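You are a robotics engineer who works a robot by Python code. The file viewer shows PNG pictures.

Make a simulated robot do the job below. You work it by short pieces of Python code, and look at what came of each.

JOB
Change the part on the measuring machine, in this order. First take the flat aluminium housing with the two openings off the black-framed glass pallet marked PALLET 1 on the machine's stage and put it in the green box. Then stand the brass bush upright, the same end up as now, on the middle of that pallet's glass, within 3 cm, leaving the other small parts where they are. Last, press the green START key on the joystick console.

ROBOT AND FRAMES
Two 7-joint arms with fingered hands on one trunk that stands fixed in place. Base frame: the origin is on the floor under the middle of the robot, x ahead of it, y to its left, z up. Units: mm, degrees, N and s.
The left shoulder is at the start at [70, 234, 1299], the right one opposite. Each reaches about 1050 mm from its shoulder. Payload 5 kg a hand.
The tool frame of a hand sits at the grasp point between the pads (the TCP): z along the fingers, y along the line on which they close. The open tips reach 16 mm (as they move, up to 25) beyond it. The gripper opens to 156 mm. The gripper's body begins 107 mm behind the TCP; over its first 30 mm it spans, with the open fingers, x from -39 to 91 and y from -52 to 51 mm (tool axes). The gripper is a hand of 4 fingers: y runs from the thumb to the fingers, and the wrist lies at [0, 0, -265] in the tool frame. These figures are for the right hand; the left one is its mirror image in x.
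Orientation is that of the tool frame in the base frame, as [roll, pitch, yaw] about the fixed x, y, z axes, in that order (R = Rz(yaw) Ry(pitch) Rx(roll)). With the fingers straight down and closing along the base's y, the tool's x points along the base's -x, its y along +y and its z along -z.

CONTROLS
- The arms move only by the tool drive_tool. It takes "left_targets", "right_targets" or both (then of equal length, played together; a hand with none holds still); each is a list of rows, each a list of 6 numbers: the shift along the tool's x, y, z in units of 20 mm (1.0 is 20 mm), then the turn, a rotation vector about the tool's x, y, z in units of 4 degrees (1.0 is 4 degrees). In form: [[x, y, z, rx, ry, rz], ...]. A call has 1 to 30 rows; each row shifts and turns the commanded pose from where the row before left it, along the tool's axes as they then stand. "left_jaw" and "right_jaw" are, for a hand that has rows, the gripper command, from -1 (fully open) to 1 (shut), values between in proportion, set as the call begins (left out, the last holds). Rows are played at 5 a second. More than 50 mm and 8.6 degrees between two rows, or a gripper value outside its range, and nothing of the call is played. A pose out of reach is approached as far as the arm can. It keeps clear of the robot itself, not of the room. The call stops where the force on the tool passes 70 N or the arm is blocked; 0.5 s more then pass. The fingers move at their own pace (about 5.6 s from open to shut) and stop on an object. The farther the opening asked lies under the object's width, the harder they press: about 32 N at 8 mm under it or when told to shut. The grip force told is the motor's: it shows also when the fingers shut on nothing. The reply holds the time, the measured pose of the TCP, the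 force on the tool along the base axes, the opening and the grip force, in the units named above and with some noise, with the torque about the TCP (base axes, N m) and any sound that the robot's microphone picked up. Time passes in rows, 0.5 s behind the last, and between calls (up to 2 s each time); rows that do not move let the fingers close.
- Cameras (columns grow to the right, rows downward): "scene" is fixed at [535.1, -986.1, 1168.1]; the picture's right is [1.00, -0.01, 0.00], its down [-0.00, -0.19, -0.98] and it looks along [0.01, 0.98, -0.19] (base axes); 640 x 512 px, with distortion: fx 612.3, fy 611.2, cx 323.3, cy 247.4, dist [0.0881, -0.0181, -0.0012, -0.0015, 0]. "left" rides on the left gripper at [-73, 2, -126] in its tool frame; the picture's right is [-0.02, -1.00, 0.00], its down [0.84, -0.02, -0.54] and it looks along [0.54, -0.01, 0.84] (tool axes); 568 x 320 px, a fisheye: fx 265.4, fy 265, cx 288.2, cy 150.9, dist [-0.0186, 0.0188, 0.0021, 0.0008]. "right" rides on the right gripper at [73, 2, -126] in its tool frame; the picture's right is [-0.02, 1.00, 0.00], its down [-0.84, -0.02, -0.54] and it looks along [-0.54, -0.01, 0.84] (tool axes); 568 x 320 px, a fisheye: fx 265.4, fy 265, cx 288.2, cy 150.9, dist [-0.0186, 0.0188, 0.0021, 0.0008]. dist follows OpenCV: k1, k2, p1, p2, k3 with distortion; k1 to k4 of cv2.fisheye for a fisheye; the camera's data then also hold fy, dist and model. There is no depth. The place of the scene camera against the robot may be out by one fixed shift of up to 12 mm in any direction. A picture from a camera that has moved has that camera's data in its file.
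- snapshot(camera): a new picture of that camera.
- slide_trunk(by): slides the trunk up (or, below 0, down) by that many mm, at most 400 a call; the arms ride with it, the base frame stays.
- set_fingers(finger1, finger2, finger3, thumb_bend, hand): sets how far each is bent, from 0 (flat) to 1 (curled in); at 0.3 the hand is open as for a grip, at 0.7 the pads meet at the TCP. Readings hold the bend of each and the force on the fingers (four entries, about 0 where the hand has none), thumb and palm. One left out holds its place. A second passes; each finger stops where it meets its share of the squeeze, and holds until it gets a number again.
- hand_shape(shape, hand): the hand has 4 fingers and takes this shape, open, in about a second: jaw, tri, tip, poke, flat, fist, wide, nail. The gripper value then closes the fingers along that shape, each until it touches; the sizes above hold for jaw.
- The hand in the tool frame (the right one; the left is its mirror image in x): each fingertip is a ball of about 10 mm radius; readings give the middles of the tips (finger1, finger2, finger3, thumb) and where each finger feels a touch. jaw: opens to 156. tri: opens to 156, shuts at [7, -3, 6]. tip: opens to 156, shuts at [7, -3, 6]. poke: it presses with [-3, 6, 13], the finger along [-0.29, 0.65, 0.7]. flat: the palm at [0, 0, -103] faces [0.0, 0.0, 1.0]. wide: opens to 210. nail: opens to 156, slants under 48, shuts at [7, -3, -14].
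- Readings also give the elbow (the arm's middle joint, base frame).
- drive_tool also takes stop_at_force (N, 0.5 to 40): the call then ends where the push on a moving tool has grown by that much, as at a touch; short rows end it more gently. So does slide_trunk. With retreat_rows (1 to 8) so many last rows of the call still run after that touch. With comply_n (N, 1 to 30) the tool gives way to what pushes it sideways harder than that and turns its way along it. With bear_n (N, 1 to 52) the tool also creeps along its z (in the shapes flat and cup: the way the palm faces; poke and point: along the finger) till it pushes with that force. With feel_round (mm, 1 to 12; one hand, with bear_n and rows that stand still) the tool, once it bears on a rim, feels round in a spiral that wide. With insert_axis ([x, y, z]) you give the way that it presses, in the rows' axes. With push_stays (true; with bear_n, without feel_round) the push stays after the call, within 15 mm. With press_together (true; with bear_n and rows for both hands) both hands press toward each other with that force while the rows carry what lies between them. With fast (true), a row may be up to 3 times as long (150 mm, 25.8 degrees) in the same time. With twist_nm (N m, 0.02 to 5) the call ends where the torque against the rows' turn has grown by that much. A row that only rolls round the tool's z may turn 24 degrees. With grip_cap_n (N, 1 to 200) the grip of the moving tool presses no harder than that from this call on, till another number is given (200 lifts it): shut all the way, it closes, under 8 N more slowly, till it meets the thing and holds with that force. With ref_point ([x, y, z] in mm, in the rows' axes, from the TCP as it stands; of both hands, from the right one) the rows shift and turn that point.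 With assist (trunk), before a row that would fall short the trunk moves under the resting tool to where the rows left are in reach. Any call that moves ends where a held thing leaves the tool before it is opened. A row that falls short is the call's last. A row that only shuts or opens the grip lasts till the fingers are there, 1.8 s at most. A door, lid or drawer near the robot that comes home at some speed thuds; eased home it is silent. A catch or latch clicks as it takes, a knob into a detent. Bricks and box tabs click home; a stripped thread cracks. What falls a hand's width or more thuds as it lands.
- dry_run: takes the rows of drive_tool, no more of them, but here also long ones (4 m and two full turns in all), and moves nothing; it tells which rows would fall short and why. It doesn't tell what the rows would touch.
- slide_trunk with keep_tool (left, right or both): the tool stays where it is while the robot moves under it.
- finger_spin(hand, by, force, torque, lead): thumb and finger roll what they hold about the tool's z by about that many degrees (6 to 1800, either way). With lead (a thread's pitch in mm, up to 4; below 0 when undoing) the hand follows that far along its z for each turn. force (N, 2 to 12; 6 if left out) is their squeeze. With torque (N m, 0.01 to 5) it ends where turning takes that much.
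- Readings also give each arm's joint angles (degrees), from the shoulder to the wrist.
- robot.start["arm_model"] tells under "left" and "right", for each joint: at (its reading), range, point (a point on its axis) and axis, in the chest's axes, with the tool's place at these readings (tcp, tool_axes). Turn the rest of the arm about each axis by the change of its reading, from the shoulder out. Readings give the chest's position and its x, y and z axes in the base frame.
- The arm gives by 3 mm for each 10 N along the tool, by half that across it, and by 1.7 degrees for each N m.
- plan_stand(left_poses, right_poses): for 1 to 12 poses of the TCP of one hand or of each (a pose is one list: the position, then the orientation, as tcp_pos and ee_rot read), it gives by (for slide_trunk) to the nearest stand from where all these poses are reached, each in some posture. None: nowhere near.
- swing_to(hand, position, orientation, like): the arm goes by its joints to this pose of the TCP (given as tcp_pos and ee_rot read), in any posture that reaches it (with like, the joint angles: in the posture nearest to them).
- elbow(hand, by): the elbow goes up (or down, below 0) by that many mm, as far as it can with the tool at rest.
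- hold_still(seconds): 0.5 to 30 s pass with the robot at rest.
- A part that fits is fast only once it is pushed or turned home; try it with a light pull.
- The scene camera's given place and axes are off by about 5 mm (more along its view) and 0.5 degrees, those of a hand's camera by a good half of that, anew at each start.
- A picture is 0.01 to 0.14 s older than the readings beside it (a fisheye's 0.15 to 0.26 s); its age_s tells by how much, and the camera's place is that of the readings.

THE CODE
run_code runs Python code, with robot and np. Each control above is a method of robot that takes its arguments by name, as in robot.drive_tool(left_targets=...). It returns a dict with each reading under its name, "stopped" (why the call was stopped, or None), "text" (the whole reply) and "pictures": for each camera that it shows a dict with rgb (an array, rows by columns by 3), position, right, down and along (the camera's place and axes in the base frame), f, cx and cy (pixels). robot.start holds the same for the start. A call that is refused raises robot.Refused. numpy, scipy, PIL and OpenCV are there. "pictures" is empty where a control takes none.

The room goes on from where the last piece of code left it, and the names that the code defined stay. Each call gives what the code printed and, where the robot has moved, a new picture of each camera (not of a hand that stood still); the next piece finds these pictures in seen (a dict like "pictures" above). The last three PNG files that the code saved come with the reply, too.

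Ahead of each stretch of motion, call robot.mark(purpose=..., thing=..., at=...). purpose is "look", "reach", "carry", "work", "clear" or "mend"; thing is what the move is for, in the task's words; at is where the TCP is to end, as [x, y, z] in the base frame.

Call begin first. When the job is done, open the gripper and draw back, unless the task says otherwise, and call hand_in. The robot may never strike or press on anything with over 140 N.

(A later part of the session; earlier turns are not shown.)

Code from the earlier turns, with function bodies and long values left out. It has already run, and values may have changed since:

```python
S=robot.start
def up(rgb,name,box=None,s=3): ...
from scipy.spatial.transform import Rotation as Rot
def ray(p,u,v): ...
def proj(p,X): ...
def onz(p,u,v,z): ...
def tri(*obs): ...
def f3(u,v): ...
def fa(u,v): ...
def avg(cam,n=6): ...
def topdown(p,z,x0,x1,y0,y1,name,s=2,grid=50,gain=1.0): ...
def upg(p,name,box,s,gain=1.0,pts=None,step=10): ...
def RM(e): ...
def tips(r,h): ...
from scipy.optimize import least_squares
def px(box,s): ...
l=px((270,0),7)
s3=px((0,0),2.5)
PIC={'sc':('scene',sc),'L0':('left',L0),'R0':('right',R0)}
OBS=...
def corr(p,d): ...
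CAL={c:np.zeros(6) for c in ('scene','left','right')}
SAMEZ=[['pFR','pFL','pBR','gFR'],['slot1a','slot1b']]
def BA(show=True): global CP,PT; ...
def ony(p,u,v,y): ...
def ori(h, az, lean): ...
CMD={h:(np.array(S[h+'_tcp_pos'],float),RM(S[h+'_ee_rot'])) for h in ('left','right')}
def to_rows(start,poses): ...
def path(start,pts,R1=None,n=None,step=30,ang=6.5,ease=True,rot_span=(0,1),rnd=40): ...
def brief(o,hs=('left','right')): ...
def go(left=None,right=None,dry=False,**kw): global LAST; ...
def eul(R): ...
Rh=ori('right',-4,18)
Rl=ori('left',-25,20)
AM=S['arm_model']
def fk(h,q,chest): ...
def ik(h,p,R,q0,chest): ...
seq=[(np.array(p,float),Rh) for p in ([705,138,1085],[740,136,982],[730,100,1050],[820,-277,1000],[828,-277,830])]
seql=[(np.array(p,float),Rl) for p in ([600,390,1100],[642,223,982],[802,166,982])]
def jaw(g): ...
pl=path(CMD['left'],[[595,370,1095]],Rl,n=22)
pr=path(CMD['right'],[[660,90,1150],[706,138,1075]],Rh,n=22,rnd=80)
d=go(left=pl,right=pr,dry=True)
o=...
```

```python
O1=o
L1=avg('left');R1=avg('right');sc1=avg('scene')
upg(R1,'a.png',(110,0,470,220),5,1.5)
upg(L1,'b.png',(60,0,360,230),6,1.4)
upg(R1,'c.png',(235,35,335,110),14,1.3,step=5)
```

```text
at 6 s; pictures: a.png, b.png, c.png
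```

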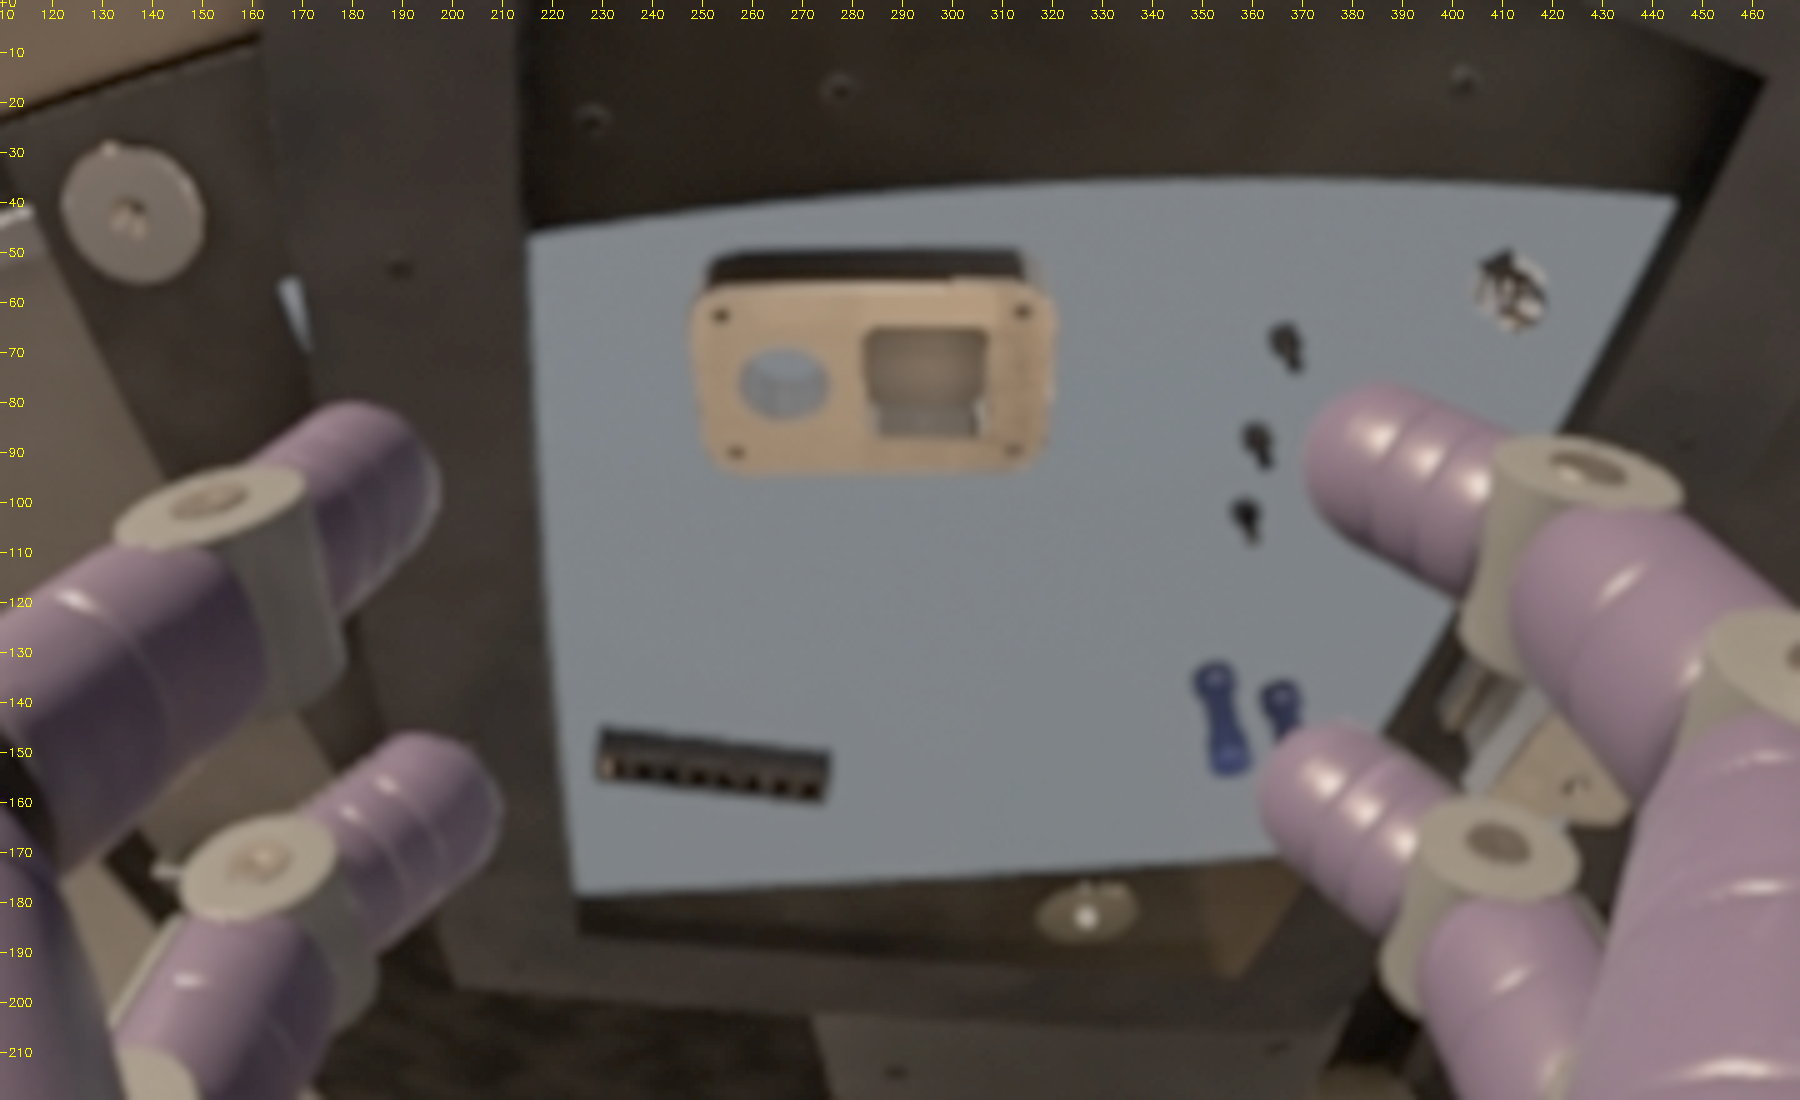

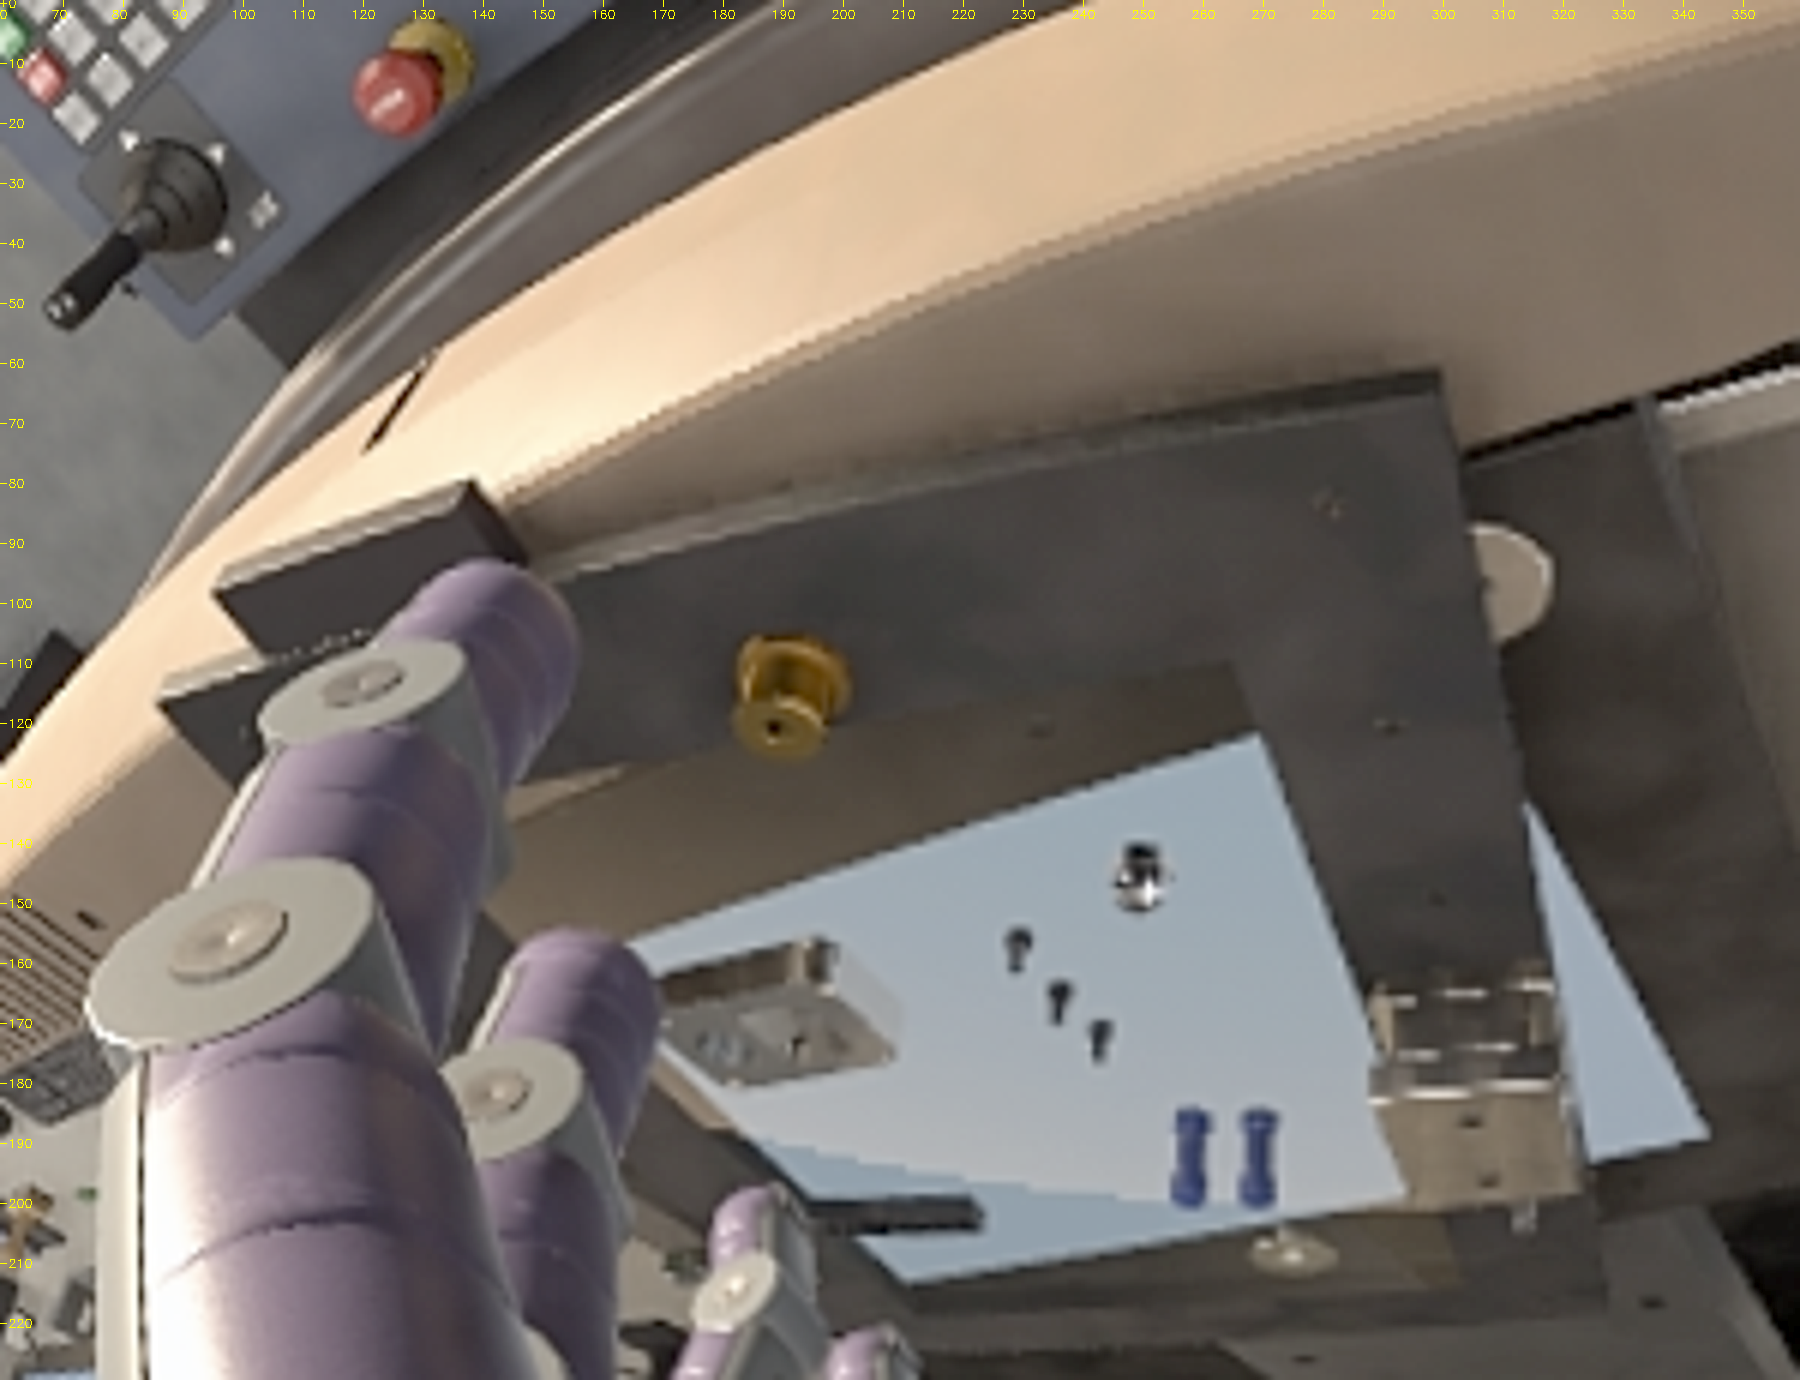

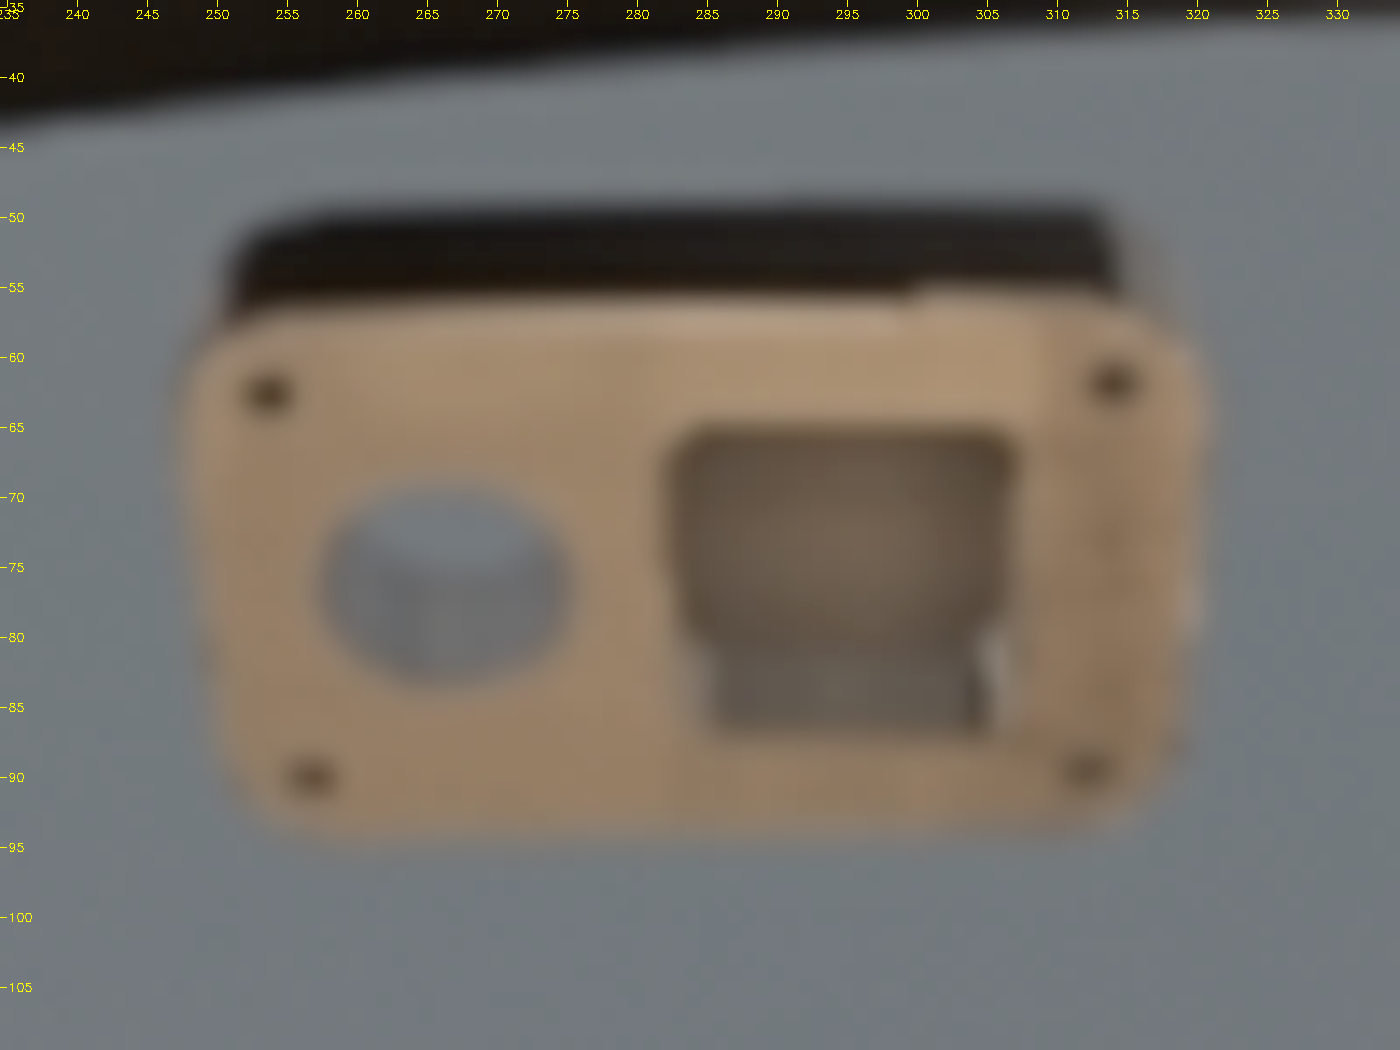

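```python
ra=px((110,0),5); lb=px((60,0),6); rc=px((235,35),14)
PIC['R1']=('right',R1); PIC['L1']=('left',L1)
def add(n,**k): OBS.setdefault(n,{}).update(k)
add('washer',R1=ra(133,214))
add('h1',R1=rc(267,394),L0=l(903,123))
add('h2',R1=rc(1112,383),L0=l(648,64))
add('sc1',R1=ra(592,118),L0=l(931,260))
add('sc2',R1=ra(839,90),L0=l(732,230))
add('sc3',R1=ra(1465,81),L0=l(166,183),L1=lb(1040,731))
add('fs1',R1=ra(400,269),L0=l(1131,216))
add('gFL',R1=ra(1768,77),L0=f3(756,111),L1=lb(1232,659))
add('pFL',L1=lb(1443,390))
add('pBR',R1=ra(456,987))
add('pFR',L1=lb(158,705))
add('tabR',L1=lb(213,594)); add('tabL',L1=lb(469,494))
add('bush',L1=lb(774,727))
add('red',L1=lb(42,77)); add('joyR',L1=lb(62,310)); add('arrF',L1=lb(129,140)); add('arrL',L1=lb(217,152))
add('estop',L1=lb(395,95))
add('blue1',R1=ra(1230,757),L1=lb(1188,1193))
add('disc',R1=ra(1087,914),L1=lb(1293,1254))
add('gBL',R1=ra(1235,977),L1=lb(1462,1289))
SAMEZ[0]+=['gFL','fs1']; SAMEZ.append(['h1','h2']); SAMEZ.append(['sc1','sc2','sc3'])
BA()
cr1,cl1=CP['R1'],CP['L1']
zt=PT['h1'][2]
H=np.array([onz(cr1,*rc(*uv),zt) for uv in ((267,394),(1112,383),(1087,771),(313,777))]); print(H.round(1),H.mean(0))
print('edges',[onz(cr1,*rc(*uv),zt).round(1) for uv in ((190,580),(1205,570),(700,298),(700,840))])
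print('gBR',onz(cr1,*ra(578,936),964.5).round(1))
print('screws',[tri((cr1,*ra(*a)),(cl1,*lb(*b))) for a,b in (((1286,340),(1019,940)),((1257,438),(1060,993)),((1245,513),(1101,1030)),((1294,370),(1016,968)),((1214,680),(1192,1120)),((1281,697),(1259,1121)))])
topdown(cr1,zt,690,790,80,200,'a.png',10,10,1.3)
topdown(cl1,964.5,560,1050,0,420,'b.png',2.5,50,1.3)
```

```text
scene [  5.8    1.47 -12.16  -0.33  -0.27  -0.14]
left [ 0.02 -3.55 -3.49 -0.18  0.3   0.19]
right [ 2.93  2.6  -1.41 -0.08  0.15 -0.19]
washer [687.5  -7.5 952.3] {'L0': 0.4, 'R0': 0.1, 'sc': 0.4, 'R1': 0.4}
screw [617.5 -94.4 951.5] {'L0': 0.1, 'R0': 0.1, 'sc': 0.1}
pFR [566.2  59.  963.2] {'L0': 0.4, 'R0': 1.0, 'sc': 1.0, 'L1': 1.1}
pFL [633.8 366.5 963. ] {'L0': 0.7, 'R0': 0.0, 'sc': 0.3, 'L1': 0.4}
tabR [552.9 111.5 964. ] {'L0': 0.8, 'R0': 1.0, 'sc': 0.4, 'L1': 0.8}
tabL [570.4 190.3 963.6] {'L0': 0.3, 'R0': 0.5, 'sc': 1.0, 'L1': 0.8}
rail1 [ 705.9 -105.2  901.1] {'L0': 0.3, 'R0': 0.3}
rail2 [ 705.5 -162.9  902.9] {'L0': 0.1, 'R0': 0.1}
dispR [463.9  80.6 761.1] {'L0': 0.7, 'R0': 0.3, 'sc': 0.3}
dispL [463.9 150.6 761.2] {'L0': 0.3, 'R0': 0.4, 'sc': 0.2}
arrF [456.9 -18.8 761.3] {'L0': 1.5, 'R0': 0.5, 'sc': 0.1, 'L1': 0.4}
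arrL [482.9   9.  761.2] {'L0': 0.2, 'R0': 0.1, 'L1': 0.2}
joyL [483.2 202.3 831.7] {'L0': 0.3, 'R0': 0.8, 'sc': 0.5}
joyR [482.7 -18.8 831.9] {'L0': 0.4, 'R0': 0.9, 'sc': 1.0, 'L1': 0.3}
green [397.3 -25.2 764.7] {'L0': 0.2, 'sc': 0.1}
red [417.6 -25.1 764.8] {'L0': 0.2, 'sc': 0.2, 'L1': 0.3}
estop [508.7 102.  786.5] {'R0': 0.3, 'sc': 0.3, 'L1': 0.3}
bush [640.4 223.2 980.1] {'L0': 0.6, 'sc': 0.2, 'L1': 0.7}
pBR [972.7 -31.6 962.2] {'R0': 0.4, 'sc': 1.3, 'R1': 0.6}
slot1a [ 594.8 -117.8  951.8] {'L0': 0.2, 'R0': 0.4, 'sc': 0.4}
slot1b [ 652.  -117.7  952. ] {'L0': 0.1, 'R0': 0.2, 'sc': 0.1}
gFR [629.2  92.8 963.4] {'L0': 0.5, 'R0': 0.7}
boxFR [ 747.1 -354.8  865.4] {'R0': 0.3, 'sc': 0.1}
h1 [718.5 111.8 977.3] {'R1': 0.2, 'L0': 0.3}
h2 [722.6 163.5 977.3] {'R1': 0.2, 'L0': 0.2}
sc1 [689.1  90.  949.4] {'R1': 0.1, 'L0': 0.1}
sc2 [689.6 134.8 949.4] {'R1': 0.1, 'L0': 0.2}
sc3 [690.1 249.6 949.4] {'R1': 0.3, 'L0': 0.2, 'L1': 0.3}
fs1 [707.3  50.8 963. ] {'R1': 0.1, 'L0': 0.1}
gFL [676.8 305.5 963.4] {'R1': 0.5, 'L0': 0.5, 'L1': 0.1}
blue1 [837.6 208.8 986.6] {'R1': 0.1, 'L1': 0.1}
disc [958.1 182.4 951.3] {'R1': 0.2, 'L1': 0.2}
gBL [992.6 233.7 959.7] {'R1': 0.1, 'L1': 0.1}
[[718.6 111.6 977.3]
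 [722.7 163.4 977.3]
 [753.4 160.9 977.3]
 [749.  109.6 977.3]] [735.90954738 136.37392924 977.30892533]
edges [array([732. , 104.3, 977.3]), array([737.4, 169. , 977.3]), array([714.6, 138.8, 977.3]), array([757.1, 134.7, 977.3])]
gBR [935.9  24.7 964.5]
screws [(array([738.7, 214.6, 964.8]), [0.1, 0.1]), (array([762.8, 211.1, 964.6]), [0.0, 0.0]), (array([783.6, 210.7, 963.6]), [0.1, 0.1]), (array([740. , 214.3, 972.6]), [0.5, 0.5]), (array([837.2, 208.8, 963. ]), [0.2, 0.2]), (array([844.9, 226.7, 963.1]), [0.1, 0.1])]
at 6 s; pictures: a.png, b.png
```

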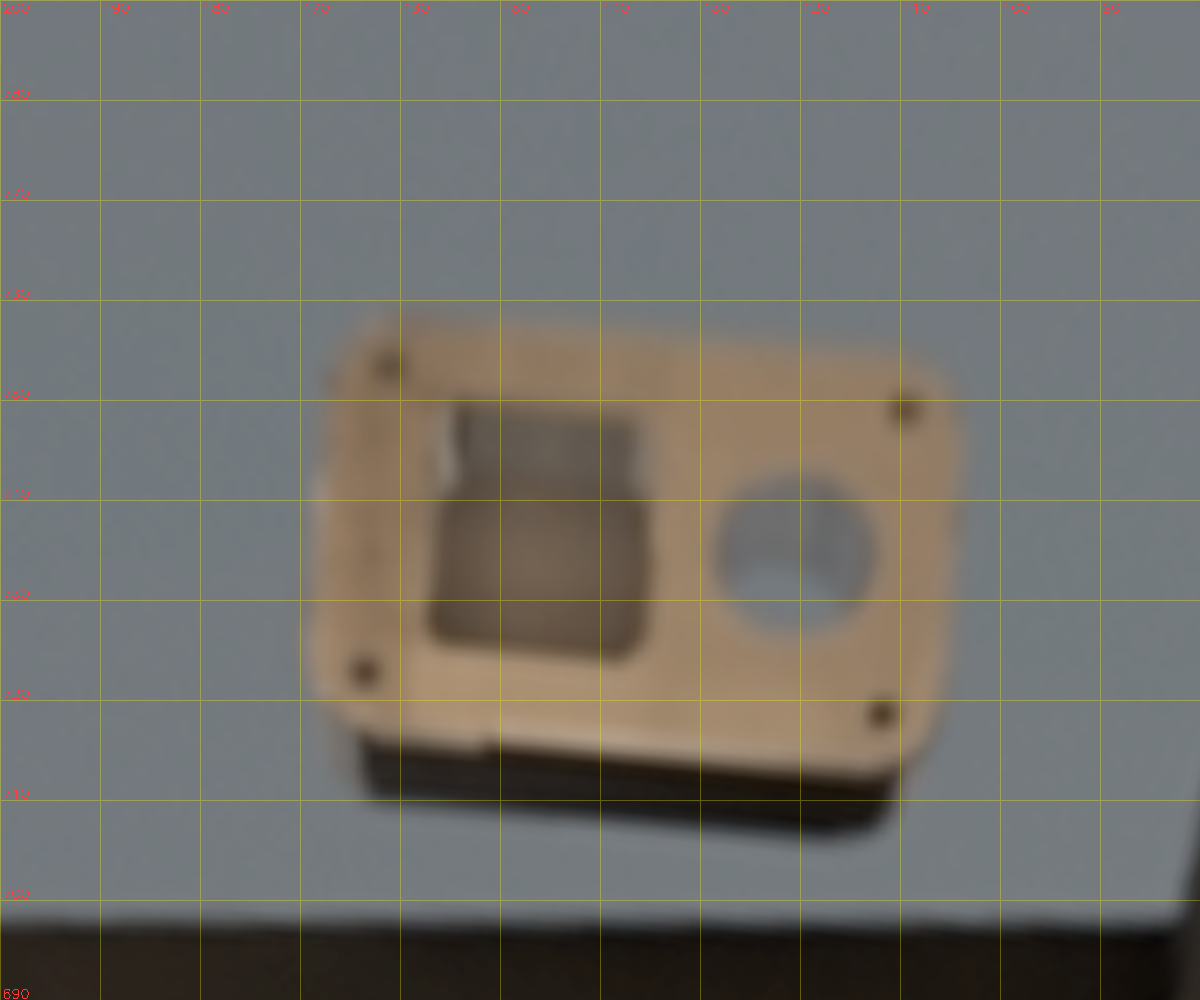

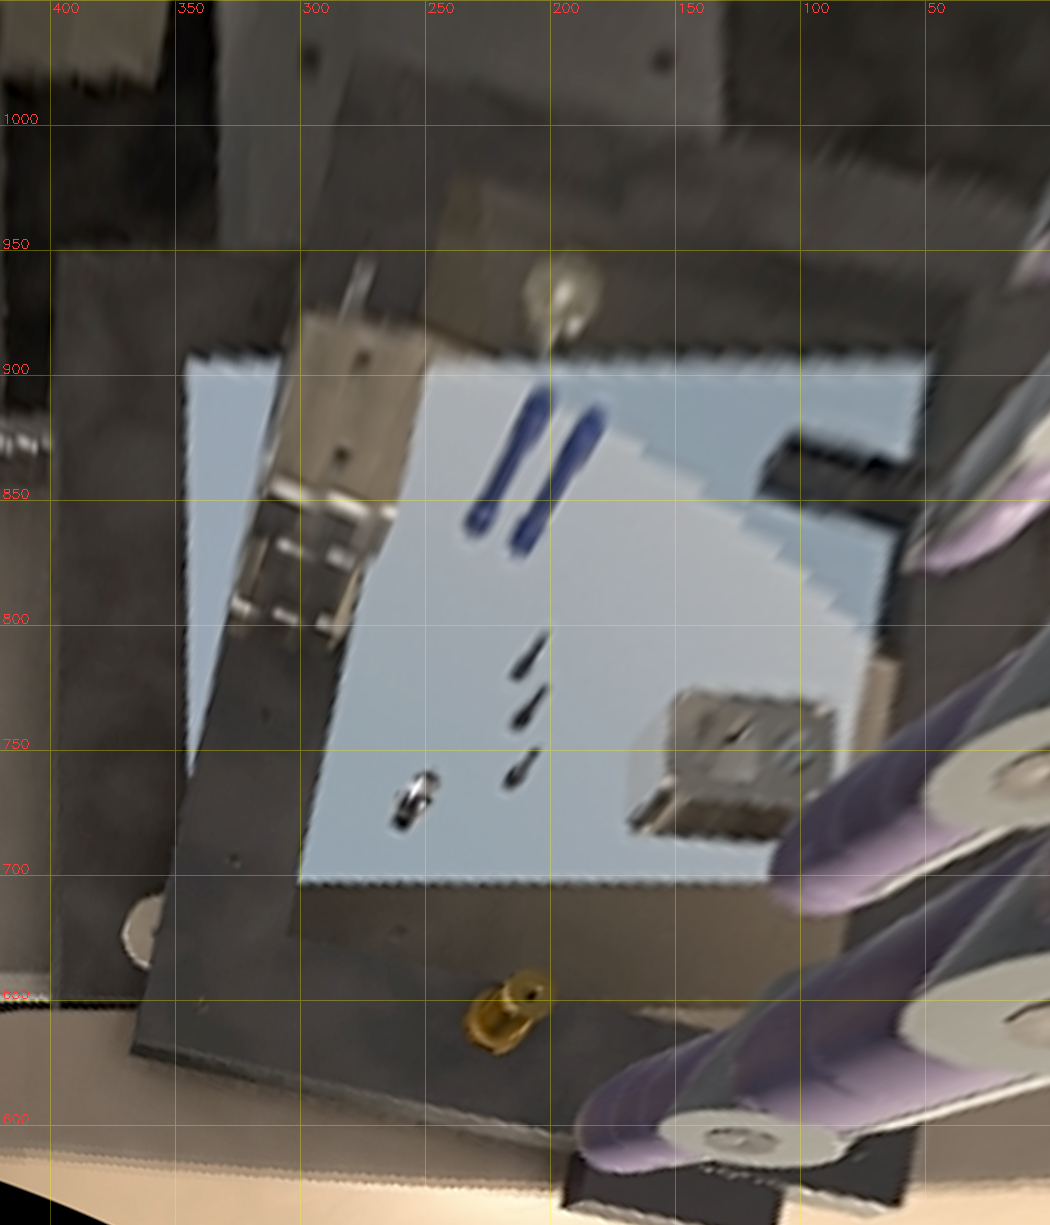

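```python
Rh=ori('right',-4.6,18)
PIN=np.array([22.1,0,6.7])
hc=np.array([735.9,136.4,974.2])
tgt=hc+[0,0,14]-Rh@PIN
robot.mark(purpose='reach',thing='flat aluminium housing',at=(hc-Rh@PIN).round().tolist())
o=go(right=path(CMD['right'],[tgt+[-4,0,30],tgt],Rh,n=8),right_jaw=jaw(80))
R2=avg('right',4); sc2=avg('scene',4); L2=avg('left',4)
T=tips(o,'right'); print(T.round(1))
c2=corr(R2,CAL['right'])
upg(c2,'a.png',(170,0,410,180),6,1.4,pts=np.vstack([T,H]))
upg(corr(sc2,CAL['scene']),'b.png',(360,170,500,260),10,1.2,pts=np.vstack([T,H]))
upg(corr(L2,CAL['left']),'c.png',(130,120,290,240),9,1.2,pts=np.vstack([T,H]))
```

```text
t 8.0 stopped None chest [0.1, -1.0, 1299.8]
right {'tcp_pos': [755.0, 134.5, 1003.0], 'ee_rot': [180.0, 17.8, 175.6], 'wrist_force': [-0.4, 0.7, 0.2], 'torque': [0.01, 0.01, 0.0], 'finger_gap': 79.5, 'grasp_force': 0.1, 'shape': 'tip', 'bend': [0.5, 0.5, 0.5, 0.49], 'finger forces': [0.1, 0.1, 0.1, 0.0, 0.0, 0.0], 'fingertips': [[21.1, 48.8, 5.8], [-21.7, 49.0, 6.0], [-22.0, -49.2, 6.1], [21.4, -50.5, 6.5]], 'joint angles': [87.8, 1.6, -96.1, 68.9, 72.9, -78.3, -15.5], 'elbow': [423.0, -211.3, 1282.1]}
{"right joints allow a turn about the tool's z of": [210.0, -150.0]}
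[[ 740.5  184.6  991. ]
 [ 781.2  181.6 1003.9]
 [ 774.    83.7 1003.9]
 [ 732.8   85.6  990.3]]
at 8 s; pictures: scene, right, a.png, b.png, c.png
```

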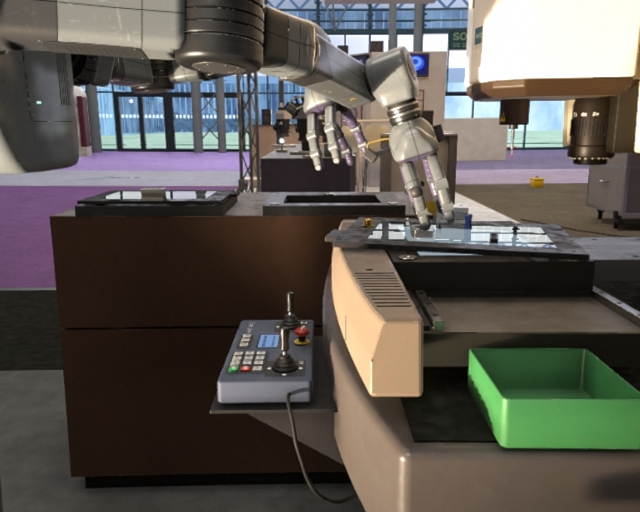

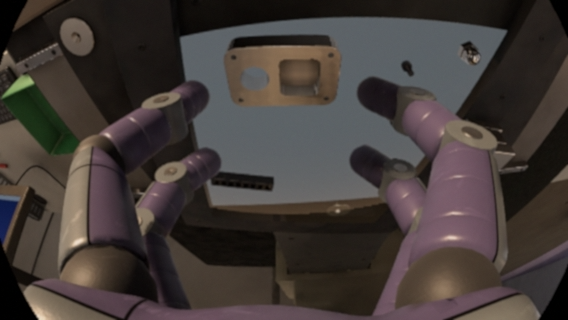

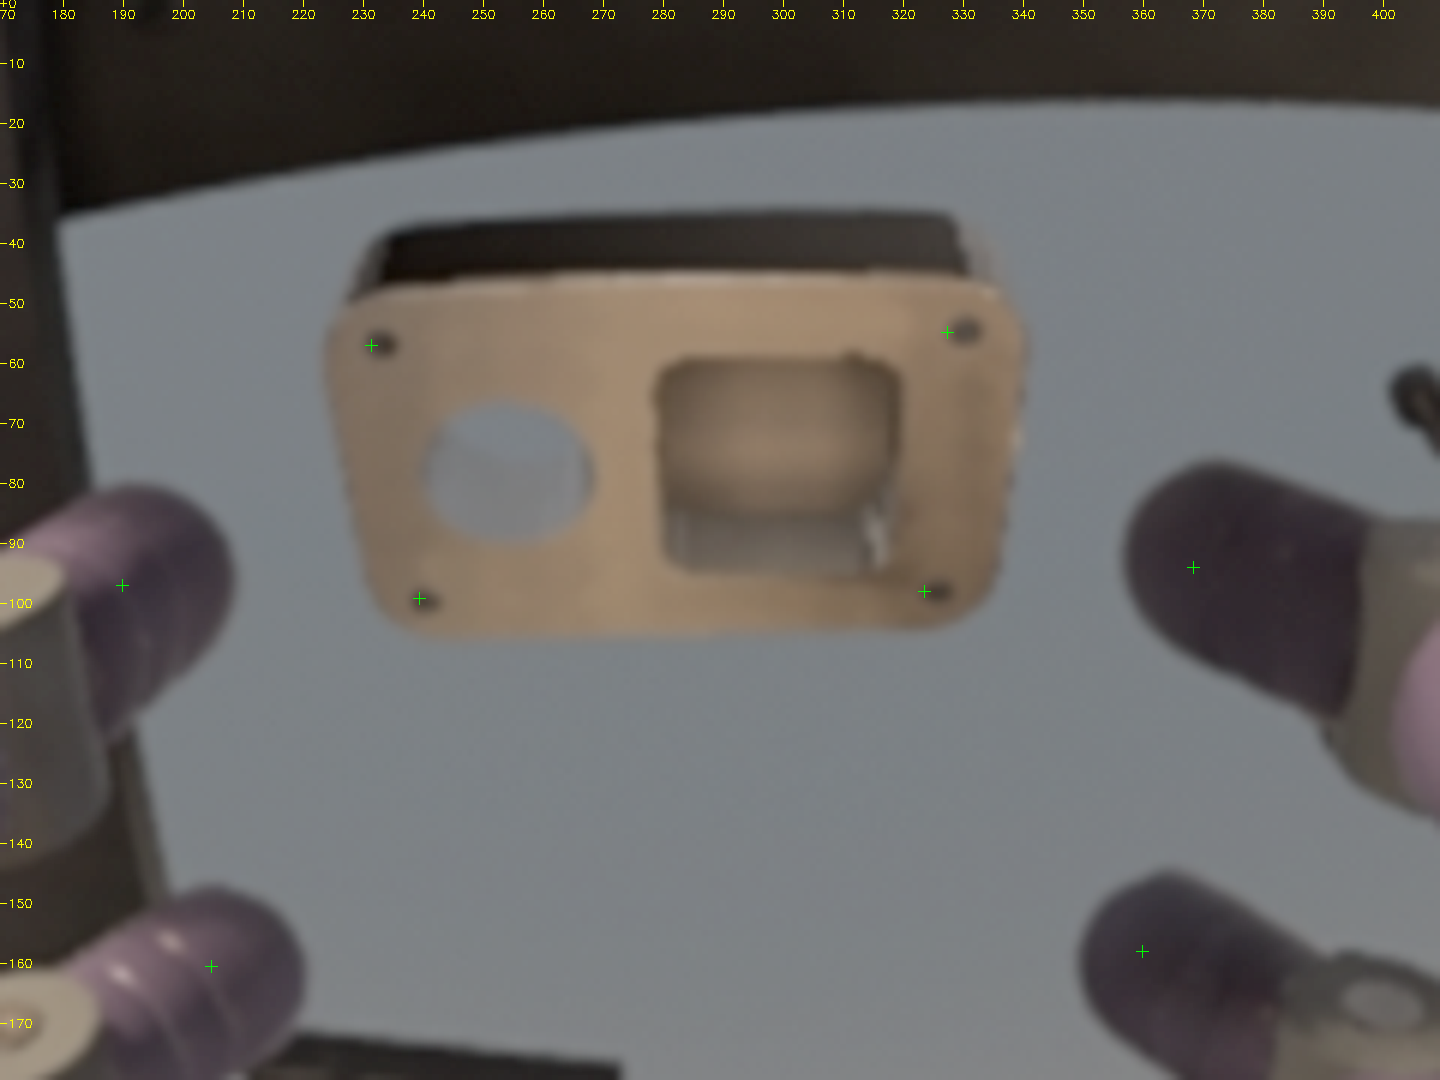

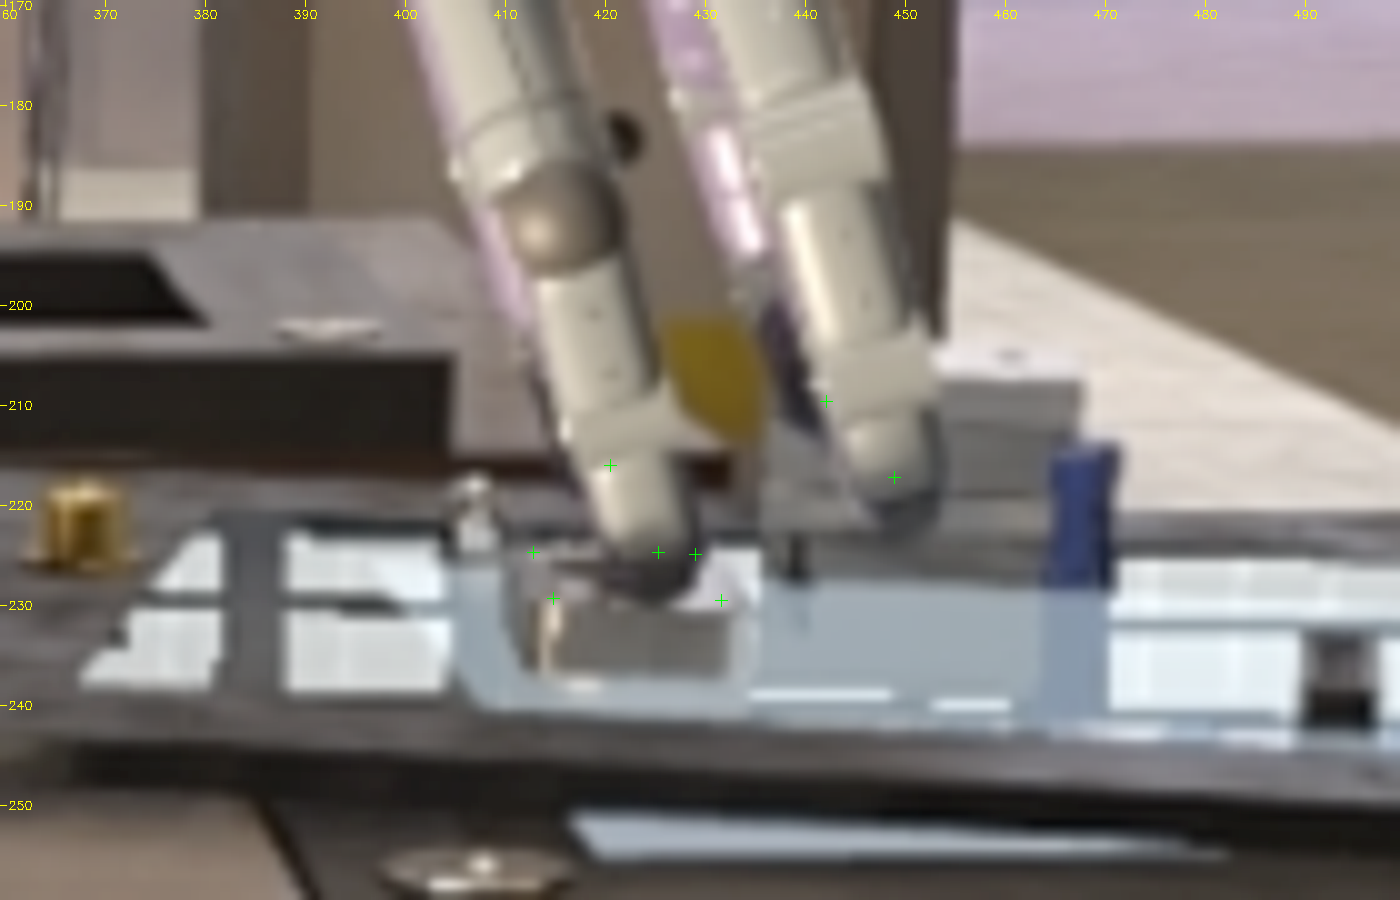

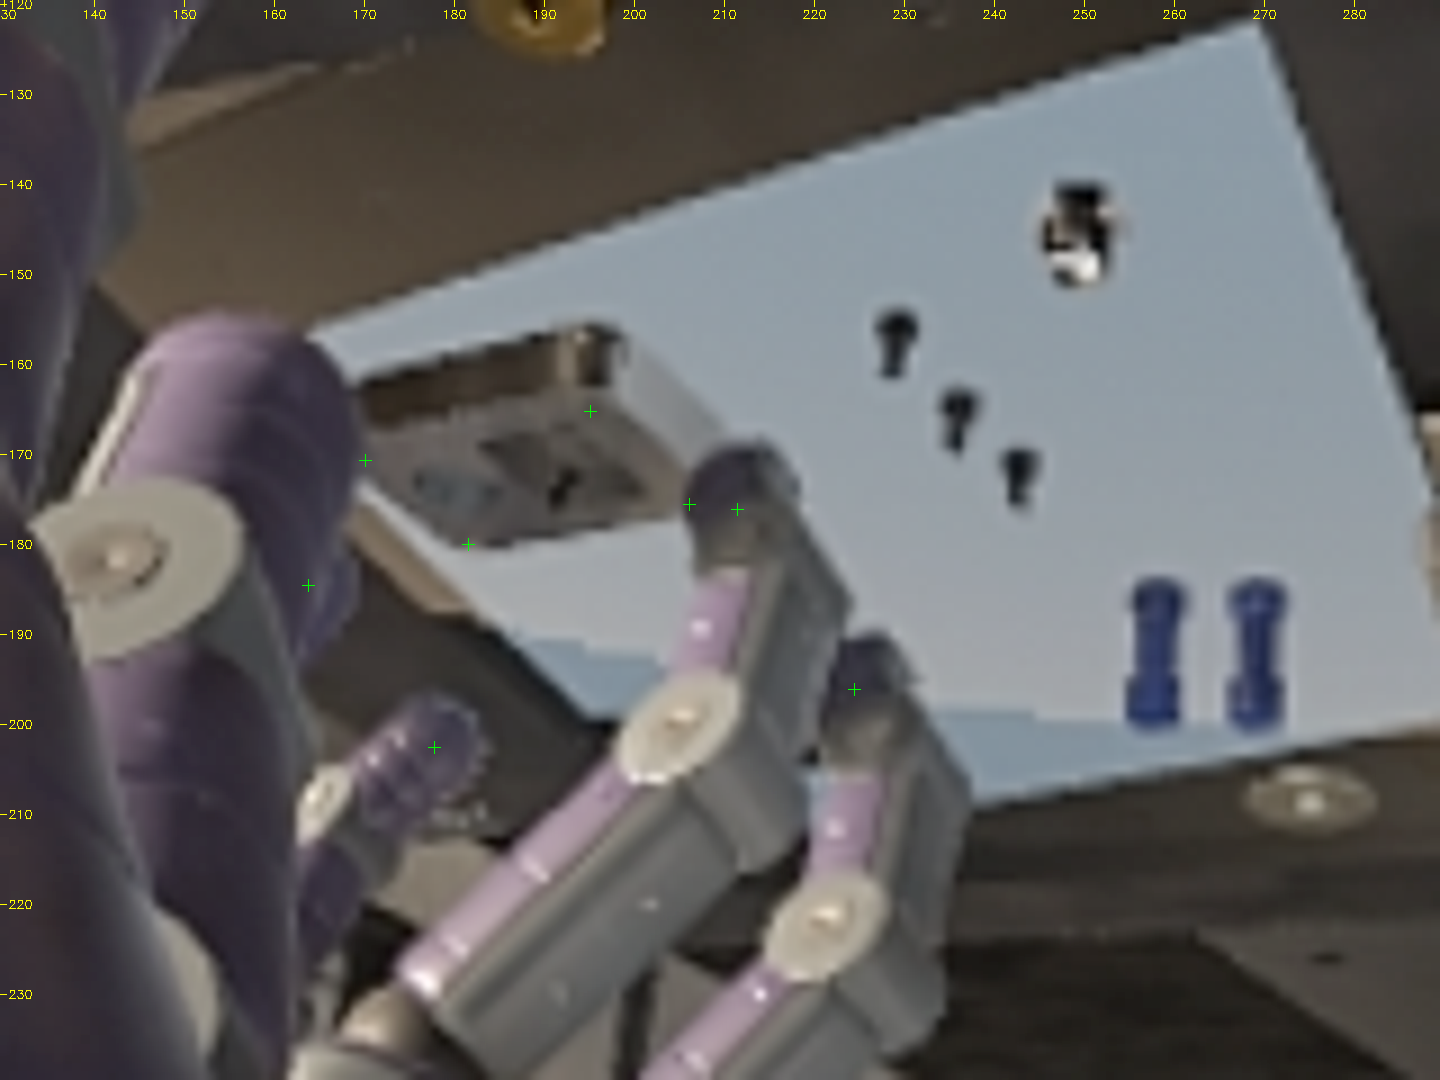

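```python
p=CMD['right'][0]; print(p)
o=go(right=path(CMD['right'],[p+[-0.5,0.5,-15.5]],n=5),stop_at_force=2.5)
print(tips(o,'right').round(1)); print(o['text'])
```

```text
[ 754.78690155  134.88039598 1001.40135423]
t 9.3 stopped None chest [0.9, 0.5, 1300.3]
right {'tcp_pos': [755.2, 136.5, 987.3], 'ee_rot': [180.0, 17.8, 175.6], 'wrist_force': [0.6, 0.5, 0.6], 'torque': [0.04, 0.04, -0.01], 'finger_gap': 79.5, 'grasp_force': 0.0, 'shape': 'tip', 'bend': [0.5, 0.5, 0.5, 0.49], 'finger forces': [0.8, 0.0, 0.0, 0.0, 0.0, 0.1], 'fingertips': [[21.1, 48.8, 5.8], [-21.7, 49.0, 6.0], [-22.0, -49.2, 6.1], [21.4, -50.5, 6.5]], 'touch': [[28.6, 51.0, 17.4], None, None, None], 'joint angles': [87.4, 1.2, -98.0, 68.3, 73.1, -76.4, -15.0], 'elbow': [421.4, -208.5, 1282.1]}
{"right joints allow a turn about the tool's z of": [210.0, -150.0]}
[[740.7 186.6 975.3]
 [781.4 183.6 988.2]
 [774.2  85.7 988.2]
 [733.   87.6 974.6]]
time_s: 9.3
left_tcp_pos: [596.9, 370.1, 1094.5]
left_ee_rot: [-179.9, -20.1, -25.1]
left_wrist_force: [-0.2, -0.5, 0.0]
left_torque: [-0.01, -0.01, 0.0]
left_finger_gap: 156.2
left_grasp_force: 0.0
left_shape: jaw
left_bend: [0.3, 0.3, 0.3, 0.3]
left_finger forces: [0.1, 0.0, 0.0, 0.1, 0.1, 0.0]
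left_fingertips: [[-21.8, 86.9, 6.2], [21.5, 88.0, 6.8], [21.6, -87.5, 6.3], [-22.1, -88.3, 6.1]]
left_joint angles: [74.5, 85.4, -68.5, 105.1, -87.8, 76.1, 84.4]
left_elbow: [128.4, 580.0, 1294.7]
right_tcp_pos: [755.2, 136.5, 987.3]
right_ee_rot: [180.0, 17.8, 175.6]
right_wrist_force: [0.6, 0.5, 0.6]
right_torque: [0.04, 0.04, -0.01]
right_finger_gap: 79.5
right_grasp_force: 0.0
right_shape: tip
right_bend: [0.5, 0.5, 0.5, 0.49]
right_finger forces: [0.8, 0.0, 0.0, 0.0, 0.0, 0.1]
right_fingertips: [[21.1, 48.8, 5.8], [-21.7, 49.0, 6.0], [-22.0, -49.2, 6.1], [21.4, -50.5, 6.5]]
right_touch: [[28.6, 51.0, 17.4], -, -, -]
right_joint angles: [87.4, 1.2, -98.0, 68.3, 73.1, -76.4, -15.0]
right_elbow: [421.4, -208.5, 1282.1]
right joints allow a turn about the tool's z of: [210.0, -150.0]
trunk travel left (down, up): [-685.0, 255.0]
chest position: [0.9, 0.5, 1300.3]
chest axes: [[1.0, 0.0, -0.0002], [0.0, 1.0, -0.0003], [0.0002, 0.0003, 1.0]]
at 9 s; pictures: scene, right
```

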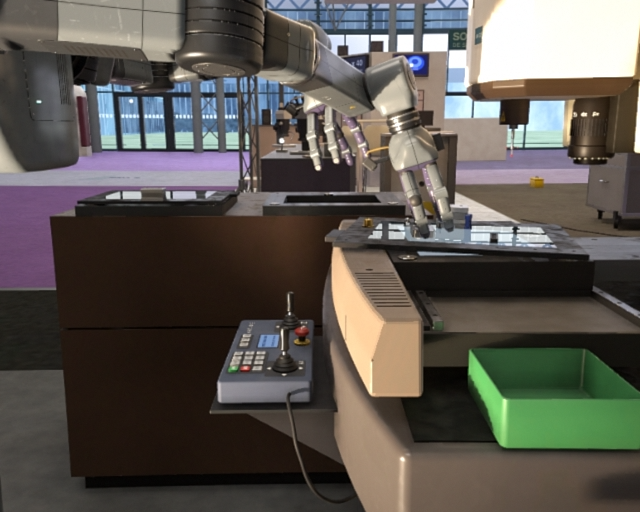

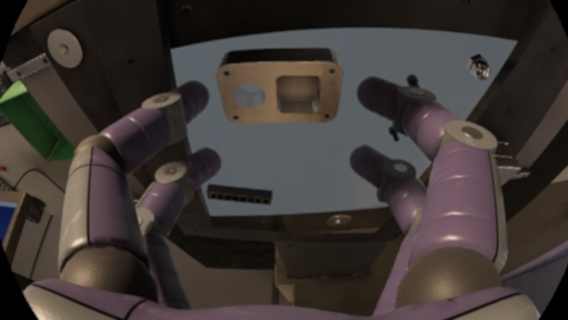

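```python
p,R=CMD['right']
o=go(right=[(p+[0,0,0.3],R)]*5,right_jaw=jaw(52),grip_cap_n=16)
print(tips(o,'right').round(1))
```

```text
t 11.4 stopped None chest [0.7, 0.5, 1300.3]
right {'tcp_pos': [755.7, 135.1, 986.5], 'ee_rot': [180.0, 17.8, 175.6], 'wrist_force': [0.7, -0.4, 0.3], 'mean force': [-0.1, 0.03, 0.66], 'torque': [0.03, 0.03, 0.01], 'finger_gap': 53.8, 'grasp_force': 11.4, 'shape': 'tip', 'bend': [0.54, 0.6, 0.6, 0.55], 'finger forces': [7.0, 0.0, 0.0, 0.0, 6.8, 0.1], 'fingertips': [[22.0, 39.8, 5.9], [-21.7, 30.5, 4.8], [-22.1, -30.0, 5.1], [21.3, -37.9, 6.6]], 'touch': [[22.3, 33.2, 7.5], None, None, [21.5, -31.8, 5.9]], 'joint angles': [87.4, 1.3, -97.9, 68.4, 73.2, -76.5, -15.0], 'elbow': [420.2, -210.7, 1280.3]}
{"right joints allow a turn about the tool's z of": [210.0, -150.0]}
[[739.7 176.3 974.2]
 [780.1 163.8 988.6]
 [775.9 103.5 988.4]
 [734.6  98.7 973.7]]
at 11 s; pictures: scene, right
```

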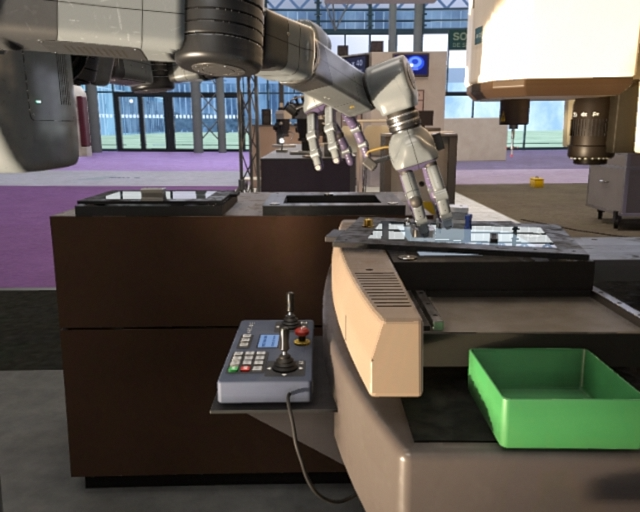

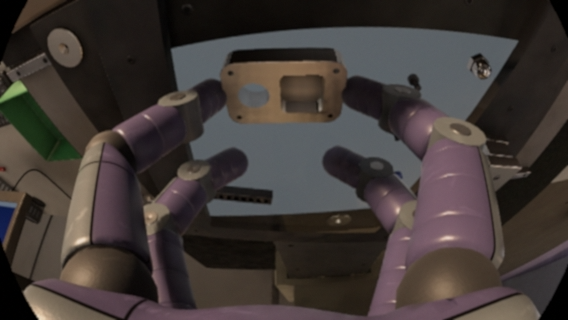

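```python
robot.mark(purpose='carry',thing='flat aluminium housing',at=[840,-278,836])
p,R=CMD['right']
o=go(right=path(CMD['right'],[p+[0,0,20],p+[-2,-12,48]],n=5))
print(tips(o,'right').round(1))
sc3=avg('scene',3); upg(sc3,'a.png',(360,150,500,260),8,1.2)
cs=CP['sc'];cr=CP['R0']; zb=PT['boxFR'][2]
for n,uv in dict(FL=(1175,874),BL=(1465,872),FR=(1257,997)).items(): print('box',n,onz(cs,*s3(*uv),zb).round())
print(onz(cr,*f3(622,567),zb).round(), ony(cs,*s3(1265,1120),-355).round())
```

```text
t 12.9 stopped None chest [0.9, 0.5, 1300.3]
right {'tcp_pos': [753.3, 124.9, 1034.6], 'ee_rot': [180.0, 17.9, 175.6], 'wrist_force': [-0.9, -0.6, -0.6], 'torque': [-0.02, -0.04, -0.02], 'finger_gap': 50.8, 'grasp_force': 3.0, 'shape': 'tip', 'bend': [0.54, 0.62, 0.62, 0.56], 'finger forces': [6.2, 0.0, 0.0, 0.1, 6.3, 0.0], 'fingertips': [[22.0, 39.6, 7.3], [-21.9, 26.7, 4.5], [-22.4, -26.0, 4.5], [21.5, -37.6, 6.8]], 'touch': [[22.4, 33.2, 6.7], None, None, [21.8, -30.9, 7.0]], 'joint angles': [90.3, 4.1, -94.9, 72.2, 74.5, -80.3, -15.4], 'elbow': [425.0, -224.3, 1298.0]}
{"right joints allow a turn about the tool's z of": [190.0, -150.0]}
[[ 737.7  165.8 1020.9]
 [ 777.5  149.8 1037. ]
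 [ 773.9   97.2 1037.2]
 [ 732.1   88.8 1021.5]]
box FL [ 747. -204.  865.]
box BL [ 905. -198.  865.]
box FR [ 747. -355.  865.]
[ 908. -356.  865.] [ 753. -355.  806.]
at 13 s; pictures: scene, right, a.png
```

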